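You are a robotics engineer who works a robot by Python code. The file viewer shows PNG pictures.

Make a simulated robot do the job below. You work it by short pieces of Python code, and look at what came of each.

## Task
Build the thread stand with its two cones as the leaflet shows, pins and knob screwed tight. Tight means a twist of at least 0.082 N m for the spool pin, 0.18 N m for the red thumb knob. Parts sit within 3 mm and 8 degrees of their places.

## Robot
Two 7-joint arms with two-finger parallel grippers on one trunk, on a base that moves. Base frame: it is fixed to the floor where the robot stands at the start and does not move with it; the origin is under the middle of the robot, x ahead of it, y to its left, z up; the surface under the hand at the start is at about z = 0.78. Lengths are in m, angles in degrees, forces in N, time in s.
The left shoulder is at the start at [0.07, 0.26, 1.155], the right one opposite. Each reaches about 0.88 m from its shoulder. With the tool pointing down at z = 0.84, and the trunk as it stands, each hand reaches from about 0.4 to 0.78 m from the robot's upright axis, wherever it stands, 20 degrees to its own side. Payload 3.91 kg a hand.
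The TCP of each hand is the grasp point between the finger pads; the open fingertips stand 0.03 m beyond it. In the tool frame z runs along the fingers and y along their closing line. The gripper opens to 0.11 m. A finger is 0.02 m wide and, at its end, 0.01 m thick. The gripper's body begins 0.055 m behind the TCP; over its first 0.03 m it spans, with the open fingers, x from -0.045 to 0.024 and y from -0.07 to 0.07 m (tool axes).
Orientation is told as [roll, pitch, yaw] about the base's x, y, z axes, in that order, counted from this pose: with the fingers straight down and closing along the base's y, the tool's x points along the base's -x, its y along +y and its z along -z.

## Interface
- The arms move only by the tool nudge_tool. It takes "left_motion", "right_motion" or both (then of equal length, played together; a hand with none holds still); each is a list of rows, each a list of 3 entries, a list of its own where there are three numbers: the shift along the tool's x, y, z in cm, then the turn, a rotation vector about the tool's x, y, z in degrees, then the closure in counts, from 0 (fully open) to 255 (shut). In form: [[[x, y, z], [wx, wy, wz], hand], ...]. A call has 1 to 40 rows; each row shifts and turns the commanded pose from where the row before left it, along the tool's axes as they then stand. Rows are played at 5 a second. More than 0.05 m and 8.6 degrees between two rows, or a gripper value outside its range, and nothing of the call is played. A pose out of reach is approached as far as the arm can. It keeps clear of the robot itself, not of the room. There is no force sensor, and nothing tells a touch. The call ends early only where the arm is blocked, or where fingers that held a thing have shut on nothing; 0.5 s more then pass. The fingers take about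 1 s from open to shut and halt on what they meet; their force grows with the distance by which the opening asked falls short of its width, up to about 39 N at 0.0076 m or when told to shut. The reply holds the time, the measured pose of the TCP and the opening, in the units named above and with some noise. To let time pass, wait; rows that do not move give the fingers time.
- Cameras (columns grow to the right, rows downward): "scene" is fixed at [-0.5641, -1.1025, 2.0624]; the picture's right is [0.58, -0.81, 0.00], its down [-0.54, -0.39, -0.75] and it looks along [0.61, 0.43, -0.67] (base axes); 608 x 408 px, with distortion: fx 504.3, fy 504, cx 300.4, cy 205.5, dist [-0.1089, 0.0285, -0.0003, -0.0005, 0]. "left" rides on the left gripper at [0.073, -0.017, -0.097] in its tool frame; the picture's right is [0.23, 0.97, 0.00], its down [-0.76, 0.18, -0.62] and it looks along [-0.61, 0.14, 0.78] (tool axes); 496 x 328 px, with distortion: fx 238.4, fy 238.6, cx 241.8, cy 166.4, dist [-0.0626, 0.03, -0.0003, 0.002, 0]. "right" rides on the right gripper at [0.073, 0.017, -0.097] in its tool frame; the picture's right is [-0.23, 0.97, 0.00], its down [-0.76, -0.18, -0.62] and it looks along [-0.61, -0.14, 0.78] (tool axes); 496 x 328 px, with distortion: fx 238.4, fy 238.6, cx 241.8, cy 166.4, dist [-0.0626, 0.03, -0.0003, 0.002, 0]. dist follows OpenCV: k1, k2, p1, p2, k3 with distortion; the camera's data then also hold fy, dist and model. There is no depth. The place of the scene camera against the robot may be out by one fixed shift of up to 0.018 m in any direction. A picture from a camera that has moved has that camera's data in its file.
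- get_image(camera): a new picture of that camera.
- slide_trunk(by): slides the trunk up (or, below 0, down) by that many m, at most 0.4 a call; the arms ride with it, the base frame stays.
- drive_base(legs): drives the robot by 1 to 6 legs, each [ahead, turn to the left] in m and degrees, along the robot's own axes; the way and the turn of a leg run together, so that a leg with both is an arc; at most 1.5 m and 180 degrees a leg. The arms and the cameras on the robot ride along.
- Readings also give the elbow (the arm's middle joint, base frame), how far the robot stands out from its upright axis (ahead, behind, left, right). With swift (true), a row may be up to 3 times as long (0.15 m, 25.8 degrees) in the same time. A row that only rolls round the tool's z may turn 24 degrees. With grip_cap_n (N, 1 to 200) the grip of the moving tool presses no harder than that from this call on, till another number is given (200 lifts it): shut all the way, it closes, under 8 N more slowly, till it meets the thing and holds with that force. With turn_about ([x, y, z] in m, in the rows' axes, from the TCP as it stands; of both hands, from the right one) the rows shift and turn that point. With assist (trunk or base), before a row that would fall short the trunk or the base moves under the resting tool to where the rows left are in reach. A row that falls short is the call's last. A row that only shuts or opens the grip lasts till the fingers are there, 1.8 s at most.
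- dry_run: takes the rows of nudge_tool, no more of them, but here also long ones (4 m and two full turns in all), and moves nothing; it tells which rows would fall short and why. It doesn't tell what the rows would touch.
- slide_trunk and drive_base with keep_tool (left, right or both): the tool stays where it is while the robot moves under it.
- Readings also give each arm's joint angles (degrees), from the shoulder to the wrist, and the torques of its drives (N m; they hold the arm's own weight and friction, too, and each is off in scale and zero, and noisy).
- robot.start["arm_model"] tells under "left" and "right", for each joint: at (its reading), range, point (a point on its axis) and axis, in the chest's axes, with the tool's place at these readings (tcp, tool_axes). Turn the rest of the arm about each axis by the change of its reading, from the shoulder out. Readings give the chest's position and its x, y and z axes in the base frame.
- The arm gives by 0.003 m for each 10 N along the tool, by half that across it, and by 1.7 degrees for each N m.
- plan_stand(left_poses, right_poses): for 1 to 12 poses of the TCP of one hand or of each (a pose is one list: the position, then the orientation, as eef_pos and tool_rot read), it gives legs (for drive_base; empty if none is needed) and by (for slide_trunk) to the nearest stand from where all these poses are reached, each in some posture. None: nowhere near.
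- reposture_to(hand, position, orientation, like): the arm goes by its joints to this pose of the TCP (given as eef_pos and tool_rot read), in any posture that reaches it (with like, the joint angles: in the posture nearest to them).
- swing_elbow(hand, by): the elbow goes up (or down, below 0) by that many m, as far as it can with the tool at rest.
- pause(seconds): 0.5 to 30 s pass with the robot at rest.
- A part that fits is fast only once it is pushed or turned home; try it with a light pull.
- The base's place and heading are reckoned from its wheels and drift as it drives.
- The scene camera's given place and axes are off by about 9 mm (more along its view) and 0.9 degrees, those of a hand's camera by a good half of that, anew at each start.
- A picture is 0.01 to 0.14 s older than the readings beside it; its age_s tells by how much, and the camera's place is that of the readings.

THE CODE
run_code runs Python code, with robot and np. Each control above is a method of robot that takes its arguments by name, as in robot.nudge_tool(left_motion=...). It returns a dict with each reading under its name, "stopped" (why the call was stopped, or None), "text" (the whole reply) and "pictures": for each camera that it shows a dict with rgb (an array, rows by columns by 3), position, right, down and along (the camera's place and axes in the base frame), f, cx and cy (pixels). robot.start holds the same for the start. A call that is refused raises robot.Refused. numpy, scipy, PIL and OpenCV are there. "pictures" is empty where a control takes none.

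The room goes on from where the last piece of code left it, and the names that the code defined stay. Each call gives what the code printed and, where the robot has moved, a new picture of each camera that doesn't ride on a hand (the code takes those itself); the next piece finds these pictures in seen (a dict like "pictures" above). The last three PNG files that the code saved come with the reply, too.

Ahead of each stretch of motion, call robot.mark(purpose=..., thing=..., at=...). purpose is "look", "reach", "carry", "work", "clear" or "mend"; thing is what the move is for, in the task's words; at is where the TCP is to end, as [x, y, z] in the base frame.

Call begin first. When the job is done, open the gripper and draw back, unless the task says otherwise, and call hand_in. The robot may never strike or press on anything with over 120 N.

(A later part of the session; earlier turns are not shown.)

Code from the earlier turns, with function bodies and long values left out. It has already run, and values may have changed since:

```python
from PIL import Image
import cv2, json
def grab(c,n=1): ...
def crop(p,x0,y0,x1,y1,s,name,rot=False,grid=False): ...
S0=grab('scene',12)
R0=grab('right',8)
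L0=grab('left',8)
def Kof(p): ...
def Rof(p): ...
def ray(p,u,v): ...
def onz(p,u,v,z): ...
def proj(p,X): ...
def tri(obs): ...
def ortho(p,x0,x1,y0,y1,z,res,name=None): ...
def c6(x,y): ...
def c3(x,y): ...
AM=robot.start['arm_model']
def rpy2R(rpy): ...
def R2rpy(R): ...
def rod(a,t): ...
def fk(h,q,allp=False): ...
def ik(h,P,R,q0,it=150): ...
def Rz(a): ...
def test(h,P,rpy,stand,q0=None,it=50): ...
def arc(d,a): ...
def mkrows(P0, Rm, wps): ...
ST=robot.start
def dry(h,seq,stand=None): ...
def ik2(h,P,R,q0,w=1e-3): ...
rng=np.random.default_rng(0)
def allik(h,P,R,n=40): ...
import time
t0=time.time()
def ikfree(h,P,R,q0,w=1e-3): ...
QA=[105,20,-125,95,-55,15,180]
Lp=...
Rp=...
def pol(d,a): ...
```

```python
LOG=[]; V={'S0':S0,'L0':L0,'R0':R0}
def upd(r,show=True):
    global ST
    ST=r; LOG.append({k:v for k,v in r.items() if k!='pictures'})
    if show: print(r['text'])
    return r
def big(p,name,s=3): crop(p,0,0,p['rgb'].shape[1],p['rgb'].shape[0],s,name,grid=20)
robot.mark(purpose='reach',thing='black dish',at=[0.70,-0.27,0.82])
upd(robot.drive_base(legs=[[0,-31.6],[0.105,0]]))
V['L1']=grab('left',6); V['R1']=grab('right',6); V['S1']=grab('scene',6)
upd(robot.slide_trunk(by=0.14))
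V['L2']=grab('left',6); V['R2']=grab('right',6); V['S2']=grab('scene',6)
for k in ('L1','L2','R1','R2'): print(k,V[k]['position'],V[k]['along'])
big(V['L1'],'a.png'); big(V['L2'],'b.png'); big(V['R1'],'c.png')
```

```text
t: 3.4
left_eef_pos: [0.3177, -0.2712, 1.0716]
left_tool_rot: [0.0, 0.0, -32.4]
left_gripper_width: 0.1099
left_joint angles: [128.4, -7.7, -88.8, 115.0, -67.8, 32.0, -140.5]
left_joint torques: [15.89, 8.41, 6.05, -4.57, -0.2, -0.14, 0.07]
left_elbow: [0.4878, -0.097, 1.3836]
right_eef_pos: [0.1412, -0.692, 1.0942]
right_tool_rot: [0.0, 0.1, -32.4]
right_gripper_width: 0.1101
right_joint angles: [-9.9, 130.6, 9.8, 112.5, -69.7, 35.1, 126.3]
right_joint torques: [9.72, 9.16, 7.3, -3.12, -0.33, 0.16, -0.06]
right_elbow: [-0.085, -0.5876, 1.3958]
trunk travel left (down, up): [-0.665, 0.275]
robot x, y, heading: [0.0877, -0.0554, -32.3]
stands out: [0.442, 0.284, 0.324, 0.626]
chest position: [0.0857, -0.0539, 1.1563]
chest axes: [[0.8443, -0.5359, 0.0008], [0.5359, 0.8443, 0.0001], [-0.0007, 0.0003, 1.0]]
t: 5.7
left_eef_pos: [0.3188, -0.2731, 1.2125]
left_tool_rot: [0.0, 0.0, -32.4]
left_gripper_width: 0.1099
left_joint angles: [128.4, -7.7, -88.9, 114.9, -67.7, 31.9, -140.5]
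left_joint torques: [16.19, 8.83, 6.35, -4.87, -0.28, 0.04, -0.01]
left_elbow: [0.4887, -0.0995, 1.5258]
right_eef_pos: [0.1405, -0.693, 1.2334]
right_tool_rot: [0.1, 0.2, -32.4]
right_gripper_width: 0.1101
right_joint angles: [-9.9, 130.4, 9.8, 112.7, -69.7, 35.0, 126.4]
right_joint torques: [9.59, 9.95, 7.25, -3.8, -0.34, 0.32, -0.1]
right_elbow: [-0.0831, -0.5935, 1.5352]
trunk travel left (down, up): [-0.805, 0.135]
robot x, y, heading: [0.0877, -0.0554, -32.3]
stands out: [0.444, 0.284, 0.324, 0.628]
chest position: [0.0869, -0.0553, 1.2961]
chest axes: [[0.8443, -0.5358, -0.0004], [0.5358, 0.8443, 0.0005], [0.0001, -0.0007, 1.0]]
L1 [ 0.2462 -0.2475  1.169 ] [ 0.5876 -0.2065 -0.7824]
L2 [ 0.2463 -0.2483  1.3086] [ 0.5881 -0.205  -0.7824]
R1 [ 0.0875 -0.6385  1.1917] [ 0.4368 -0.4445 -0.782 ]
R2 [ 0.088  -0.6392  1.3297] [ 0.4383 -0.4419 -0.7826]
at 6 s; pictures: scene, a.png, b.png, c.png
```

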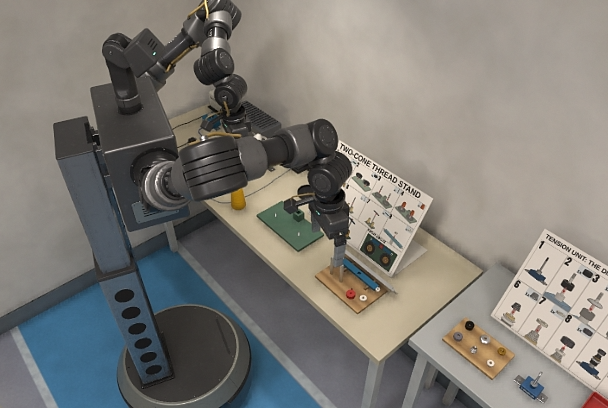

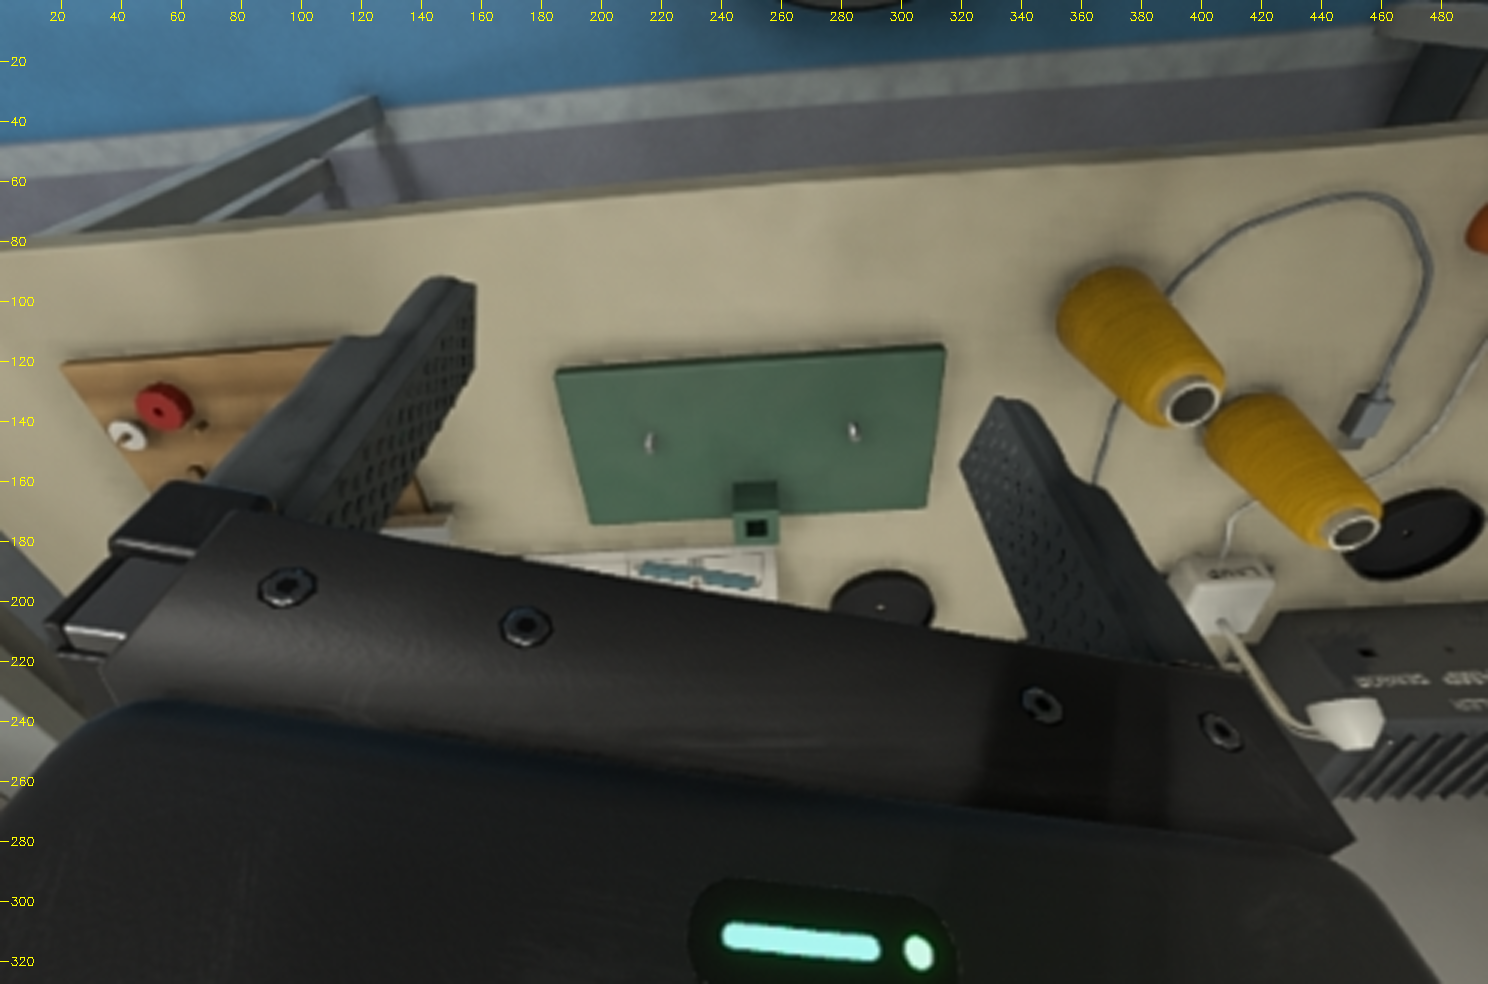

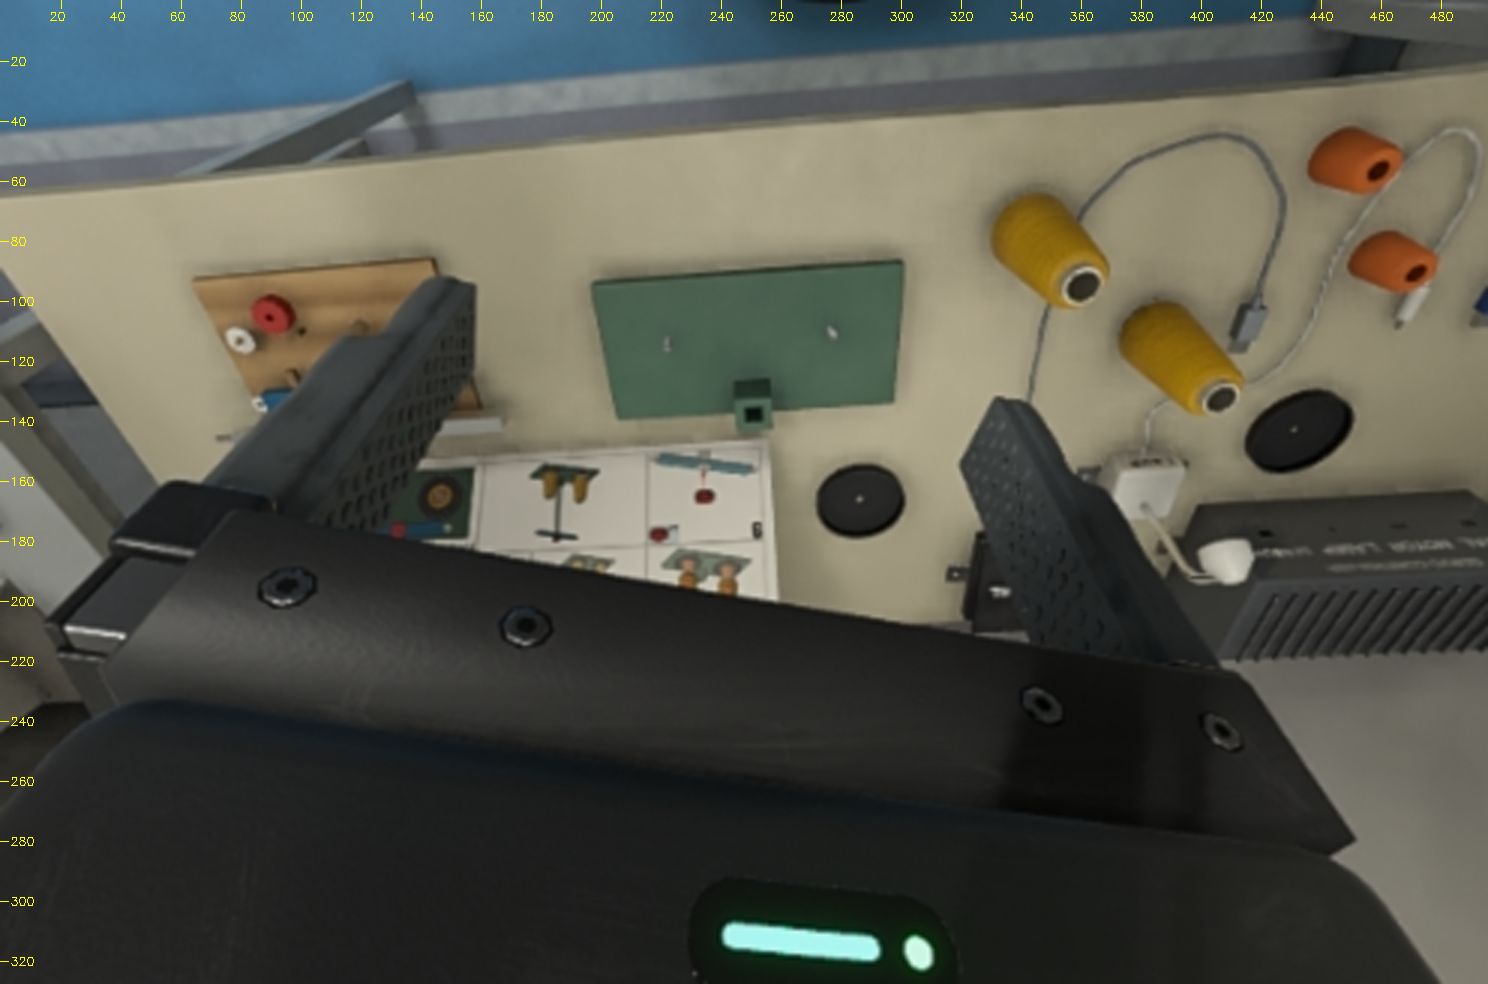

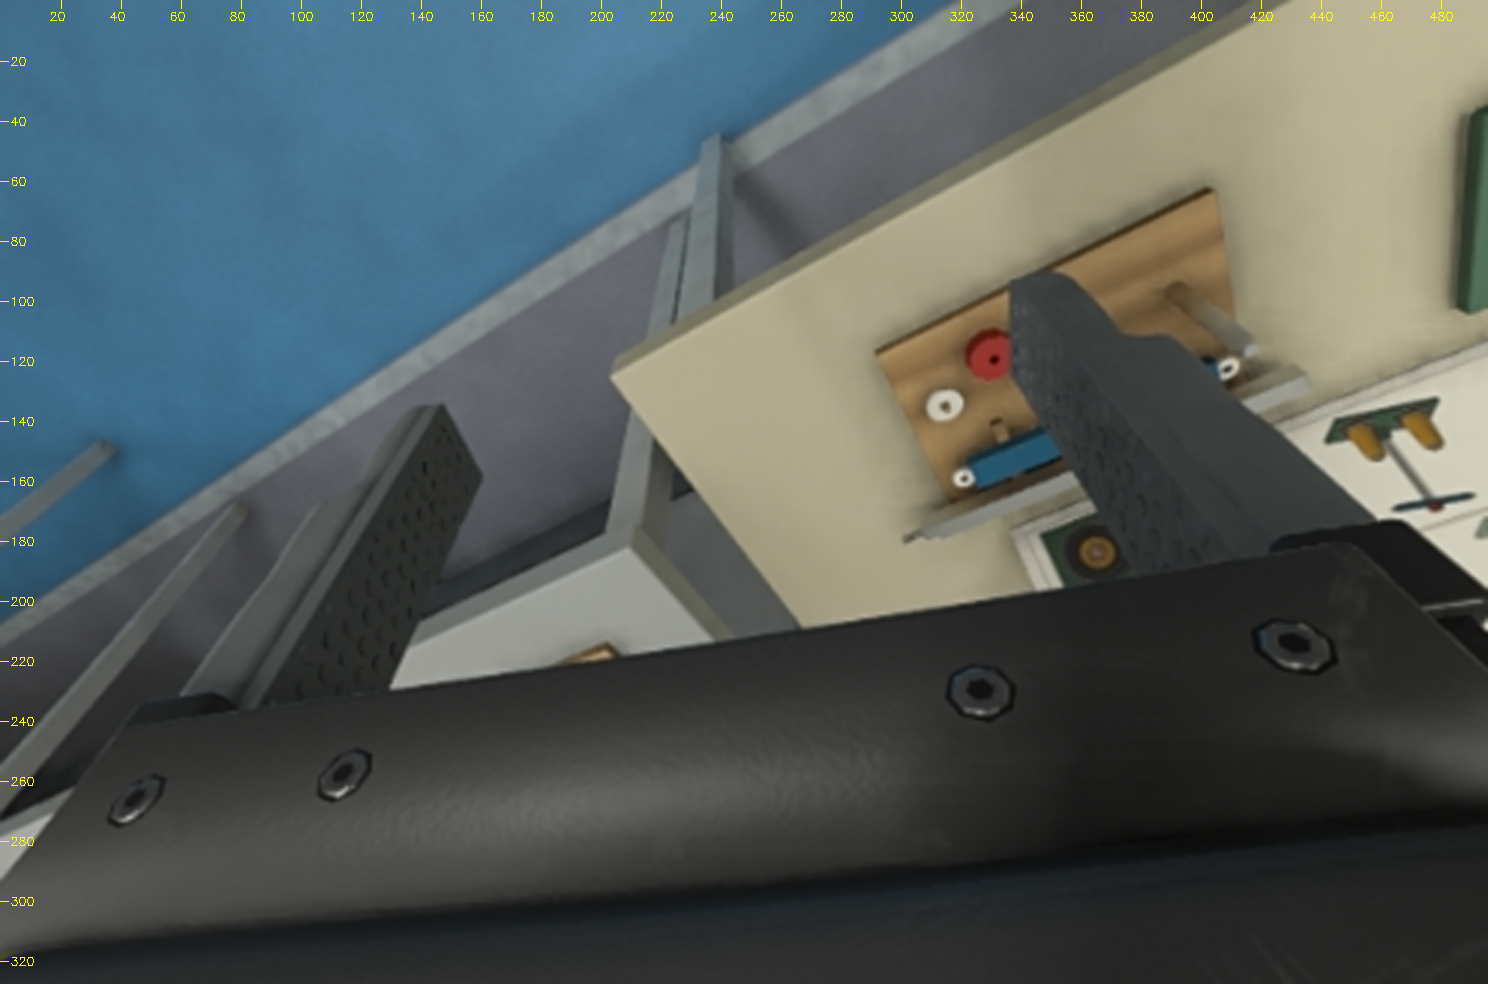

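```python
def tiles(items,name,half=12,s=16,cols=4,gamma=1.0):
    # items: (viewkey,u,v[,marks])
    T=[]
    for it in items:
        k,u,v=it[:3]; p=V[k]; x0=int(round(u))-half; y0=int(round(v))-half
        a=np.pad(p['f32'],((60,60),(60,60),(0,0)))[y0+60:y0+60+2*half+1,x0+60:x0+60+2*half+1]
        a=(a/max(a.max(),1))**gamma*255
        b=np.clip(cv2.resize(a,None,fx=s,fy=s,interpolation=cv2.INTER_CUBIC),0,255).astype(np.uint8)
        g=5 if half<=25 else 10
        for x in range(x0,x0+2*half+1):
            if x%g==0:
                X=int((x-x0+.5)*s); cv2.putText(b,str(x),(X-13,12),0,0.42,(0,255,255),1)
                for y in range(y0,y0+2*half+1):
                    if y%g==0: cv2.circle(b,(X,int((y-y0+.5)*s)),1,(0,255,255),-1)
        for y in range(y0,y0+2*half+1):
            if y%g==0: cv2.putText(b,str(y),(0,int((y-y0+.5)*s)+4),0,0.42,(0,255,255),1)
        if len(it)>3:
            for m in np.atleast_2d(it[3]):
                cv2.drawMarker(b,(int(round((m[0]-x0+.5)*s-.5)),int(round((m[1]-y0+.5)*s-.5))),(255,0,255),cv2.MARKER_CROSS,7 if len(np.atleast_2d(it[3]))<12 else 2,1)
        cv2.putText(b,k,(b.shape[1]-50,b.shape[0]-6),0,0.5,(255,0,255),1); b[-1]=255;b[:,-1]=255
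        T.append(b)
    while len(T)%cols: T.append(np.zeros_like(T[0]))
    Image.fromarray(np.vstack([np.hstack(T[i:i+cols]) for i in range(0,len(T),cols)])).save(name)
tiles([('L1',140,120),('L1',345,160),('R0',358,118),('R1',135,160)],'a.png',half=40,s=9,cols=2,gamma=0.6)
tiles([('L1',95.5,195.5),('L1',175,208),('L1',347,235),('L1',407,243.5),('R1',45,266),('R1',114.5,258),('R1',326.5,230),('R1',431,215)],'b.png',half=15,s=13,gamma=0.7)
print('lamp head',tri([(S0,256,137),(V['L1'],448,240),(V['L2'],408,186)]))
print('dishA',tri([(V['L1'],469,177.5),(V['L2'],431,142.7)]),onz(V['L2'],431,142.7,0.78))
print('dishB',tri([(V['L1'],293,202),(V['L2'],286.2,165.8)]),onz(V['L2'],286.2,165.8,0.78))
ortho(V['L2'],0.3,1.0,-0.8,0.35,0.78,0.0007,'c.png')
```

```text
lamp head (array([ 0.6524, -0.0402,  0.9686]), [array([2.4, 2.7]), array([10.9,  6.2]), array([ 0.7, -2.2])])
dishA (array([0.7364, 0.1193, 0.7787]), [array([ 0.7, -0.4]), array([-0.6,  0.4])]) [0.7343 0.1196 0.78  ]
dishB (array([ 0.6887, -0.2696,  0.7728]), [array([ 0.8, -0.1]), array([-0.7,  0.1])]) [ 0.683  -0.2674  0.78  ]
at 6 s; pictures: a.png, b.png, c.png
```

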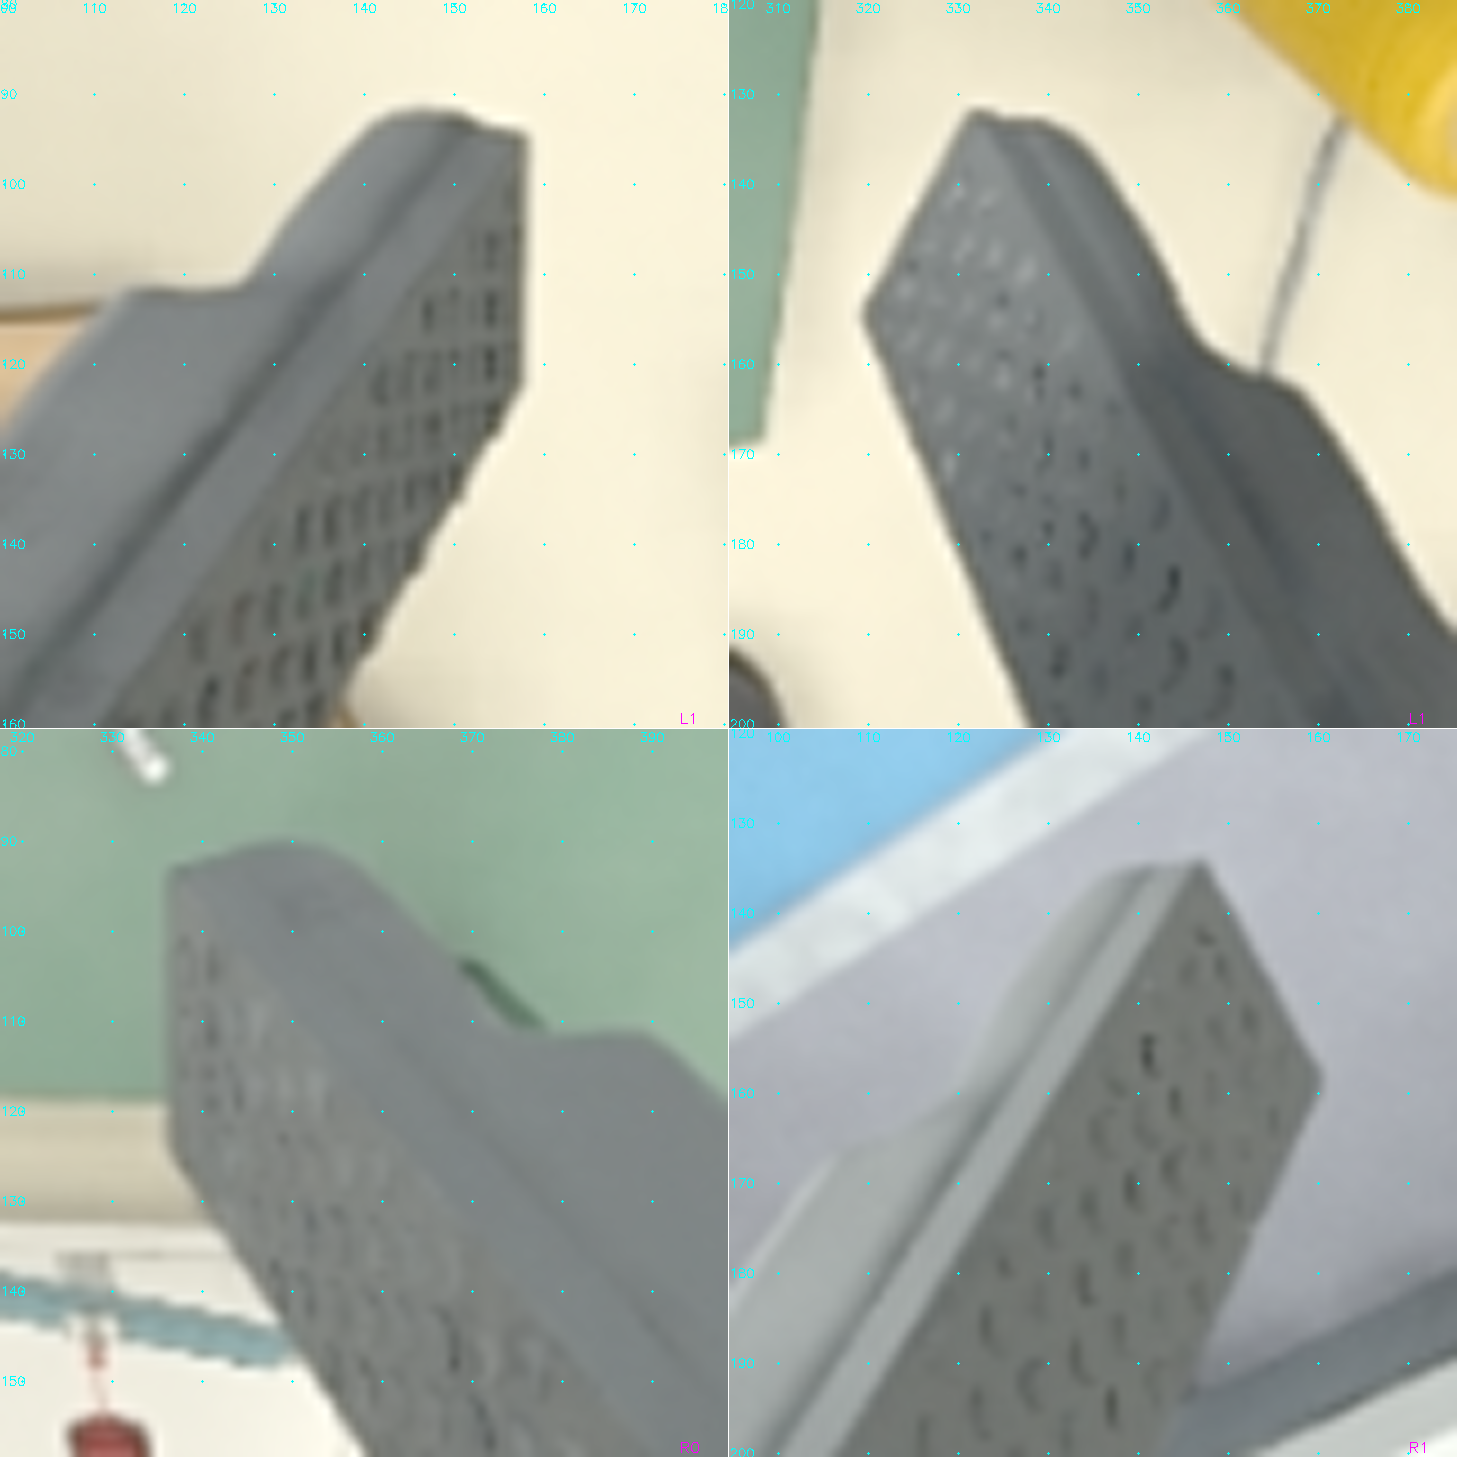

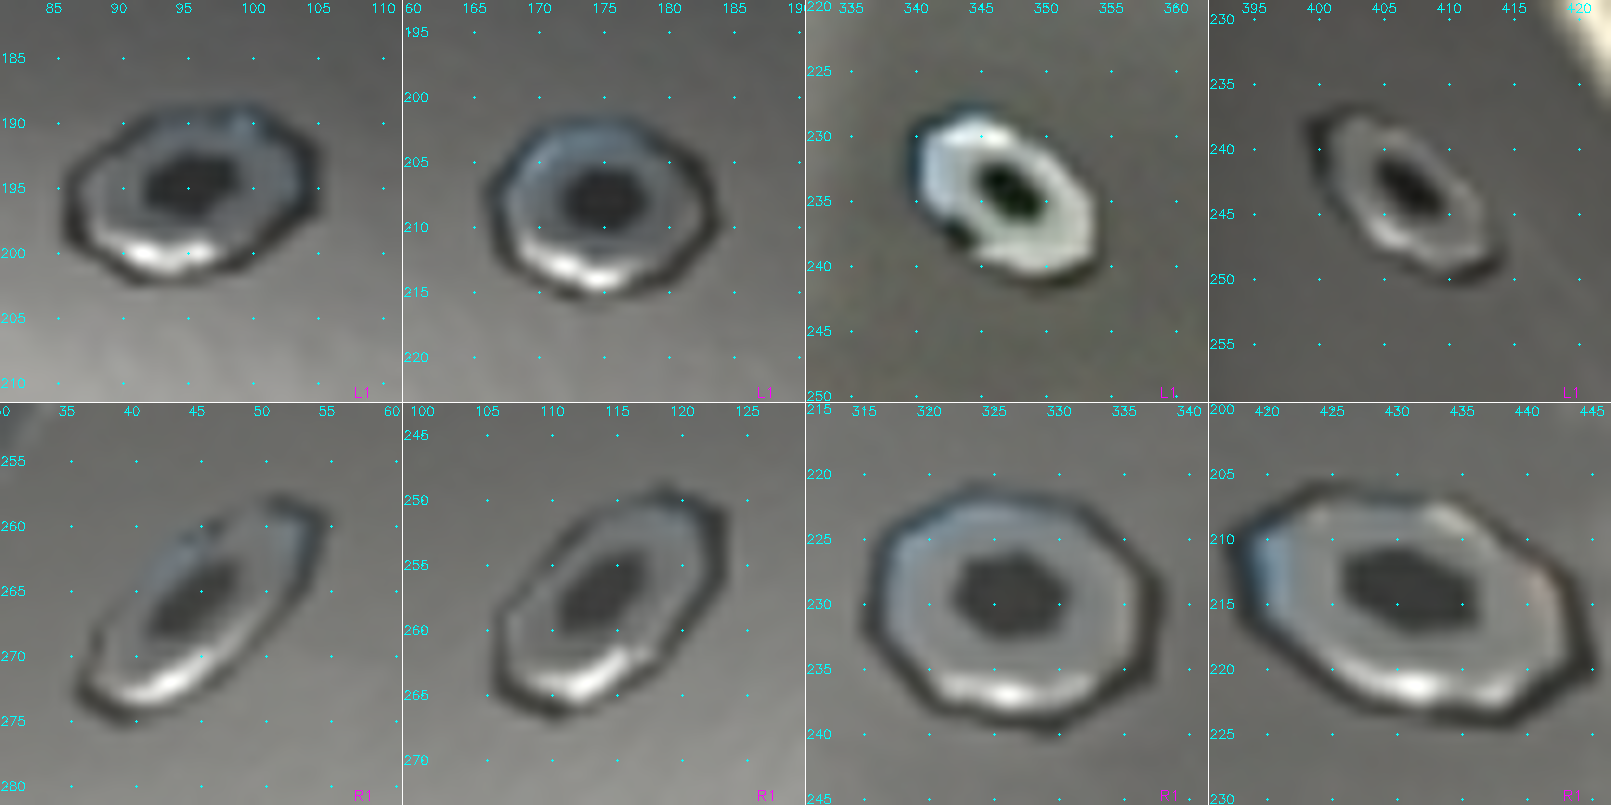

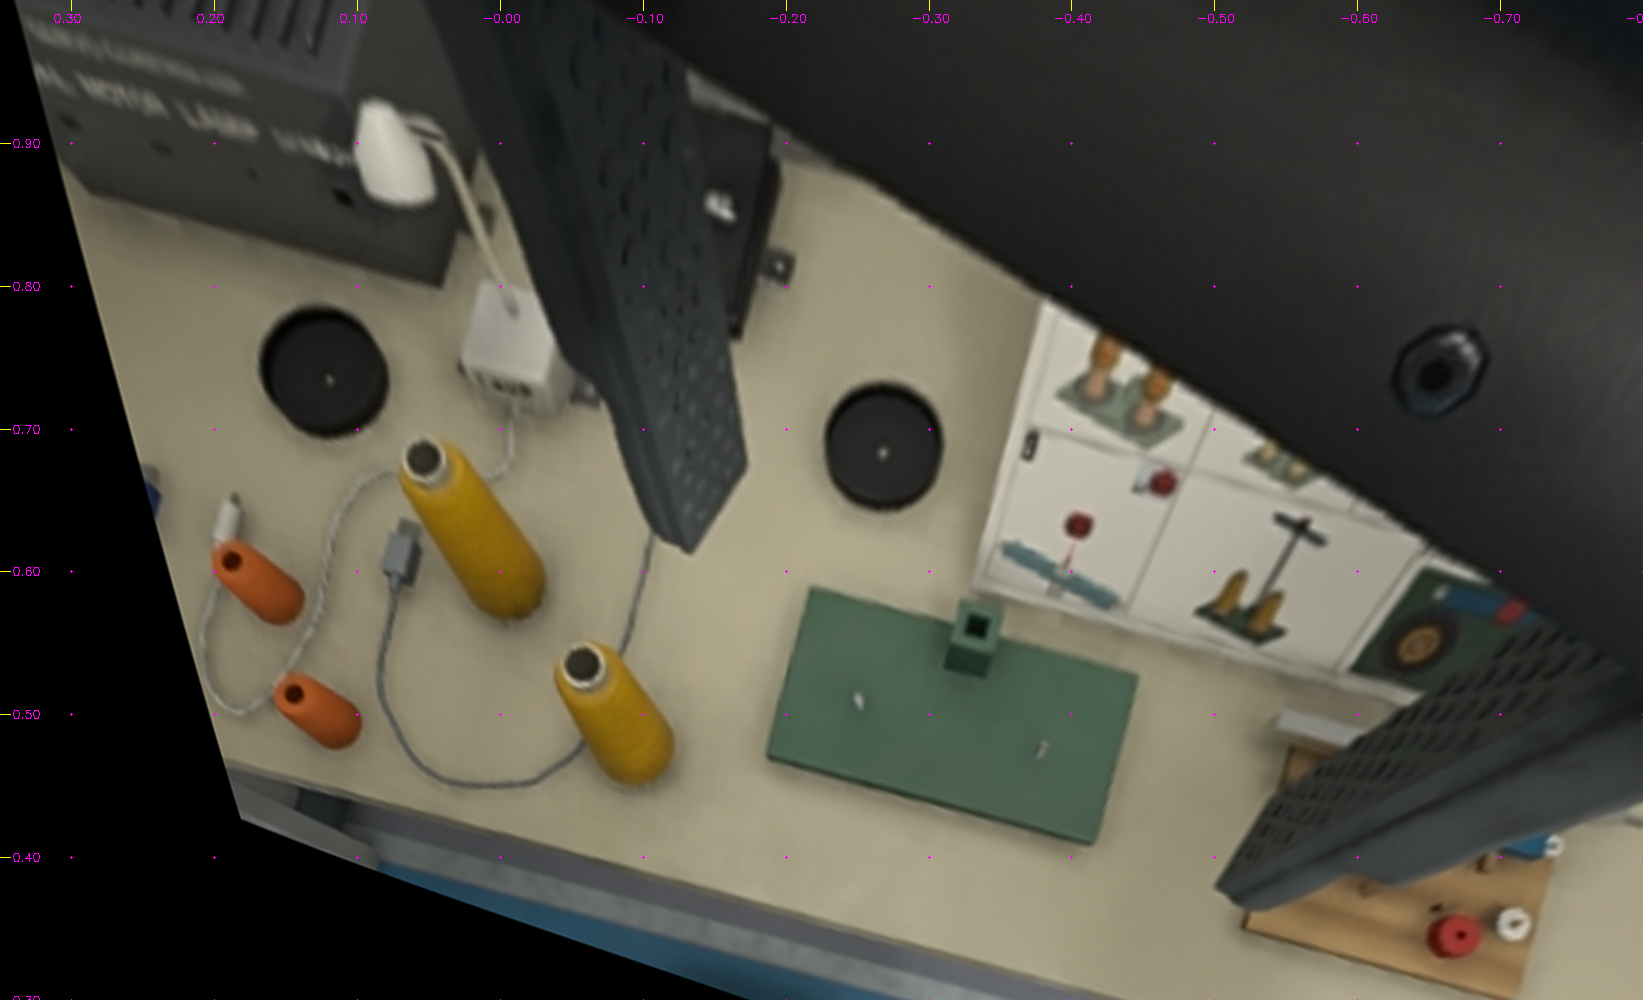

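```python
from scipy.ndimage import map_coordinates, gaussian_filter1d
def und(p,uv): return cv2.undistortPointsIter(np.array(uv,float).reshape(-1,1,2),Kof(p),np.array(p['dist']),None,None,(3,30,1e-10))[:,0]
def dis(p,n):
    n=np.atleast_2d(n); return cv2.projectPoints(np.c_[n,np.ones(len(n))],np.zeros(3),np.zeros(3),Kof(p),np.array(p['dist']))[0][:,0]
def chan(p,w): return p['f32']@np.array(w,float)
GR=(1/3,1/3,1/3)
def edge_search(img,pts,nrm,rad=2.5,sign=0):
    ts=np.arange(-rad-1,rad+1.01,0.1)
    X=pts[:,None,:]+ts[None,:,None]*nrm[:,None,:]
    pr=map_coordinates(img,[X[...,1],X[...,0]],order=3,mode='nearest')
    g=gaussian_filter1d(pr,4,axis=1,order=1)*10
    g=np.abs(g) if sign==0 else g*sign
    g[:,:10]=0; g[:,-10:]=0
    i=g.argmax(1); ok=(i>10)&(i<len(ts)-11)
    return pts+ts[i][:,None]*nrm, g.max(1)*ok
def linefit(p,a,b,t0=0.06,t1=0.94,w=GR,rad=2.5,sign=0):
    na,nb=und(p,[a,b]); n=max(8,int(np.hypot(*(np.array(a)-b))*(t1-t0)))
    pts=dis(p,na+np.linspace(t0,t1,n)[:,None]*(nb-na)); d=np.array(b,float)-a; d/=np.linalg.norm(d)
    e,g=edge_search(chan(p,w),pts,np.tile([-d[1],d[0]],(n,1)),rad,sign)
    e=und(p,e[g>0.4*np.median(g)]); l=cv2.fitLine((e*240).astype(np.float32),cv2.DIST_L1,0,1e-3,1e-4).ravel()
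    return np.cross([l[2]/240,l[3]/240,1],[l[0],l[1],0])
def inter(p,l1,l2):
    x=np.cross(l1,l2); return dis(p,x[:2]/x[2])[0]
def blob(k,u,v,r,sign,w=GR,fr=0.5):
    img=chan(V[k],w)*sign; s=8; x0=int(round(u))-r; y0=int(round(v))-r
    a=cv2.resize(img[y0:y0+2*r+1,x0:x0+2*r+1],None,fx=s,fy=s,interpolation=cv2.INTER_CUBIC)
    c=a.shape[0]//2; Y,X=np.mgrid[:a.shape[0],:a.shape[1]]; d=np.hypot(X-c,Y-c)
    j=np.unravel_index(np.where(d<1.6*s,a,-1e9).argmax(),a.shape); bg=np.median(a[(d>(r-1)*s)&(d<r*s)])
    n,lab=cv2.connectedComponents((a>bg+(a[j]-bg)*fr).astype(np.uint8)); m=lab==lab[j]
    return np.array([x0+(X[m].mean()+.5)/s-.5,y0+(Y[m].mean()+.5)/s-.5])
C0={'L1':[(185,124.5),(314.6,116),(308.5,168.4),(196.4,174.2)],'L2':[(197,94.2),(301,86.8),(297.5,133.3),(205.3,139.2)],'R0':[(304.3,45.8),(455.5,50.5),(418.6,121),(293.5,117)]}
it=[(k,*c,c) for k in C0 for c in C0[k]]+[('L0',*c,c) for c in [(11.2,61.3),(17.4,121.8),(142.5,166.3)]]+[('R1',490,103)]
tiles(it,'a.png',half=8,s=20)
tiles([('L1',216,147),('L1',284,143),('L1',251.5,172),('L2',222,114),('L2',277,110),('L2',250.5,135),('R0',333,80),('R0',411,82),('L0',45,103),('L0',74,145),('S0',275,214),('S0',298,215),('S0',298,233)],'b.png',half=12,s=14)
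B={'dA':[('L1',469,177.5,4,1),('L2',431,142.7,4,1)],'dB':[('L1',293,202,4,1),('L2',286.2,165.8,4,1),('S0',307.2,192.8,3,1)],
'knob':[('L1',52,137,3,-1),('L2',89.5,105.3,3,-1),('R0',134.2,44.4,5,-1),('R1',331,119.5,4,-1),('S0',350.3,292.6,3,-1)],
'c1':[('L0',197.4,167.3,8,-1),('L1',397,133.3,10,-1),('L2',360,94.5,7,-1)],'c2':[('L1',450.5,176,8,-1),('L2',406.5,132.5,6,-1)],
'h1':[('L0',311,170,5,-1),('L2',459,56.3,6,-1)],'h2':[('L0',312.4,203,4,-1),('L2',471.7,90.5,5,-1),('S0',207,161.5,3,-1)],
'eyeL':[('R0',217.3,95,3,-1),('R1',409,122.3,3,-1)],'eyeR':[('R0',118.5,92.8,3,-1),('R1',320.8,158.7,3,-1),('S0',377,288.6,2,-1),('L2',86,134.3,2,-1)]}
OBS={}
it=[]
for n,l in B.items():
    for k,u,v,r_,sg in l:
        c=blob(k,u,v,r_,sg); OBS[(n,k)]=c; it.append((k,u,v,c))
tiles(it,'c.png',half=11,s=10,cols=7)
```

```text
at 6 s; pictures: a.png, b.png, c.png
```

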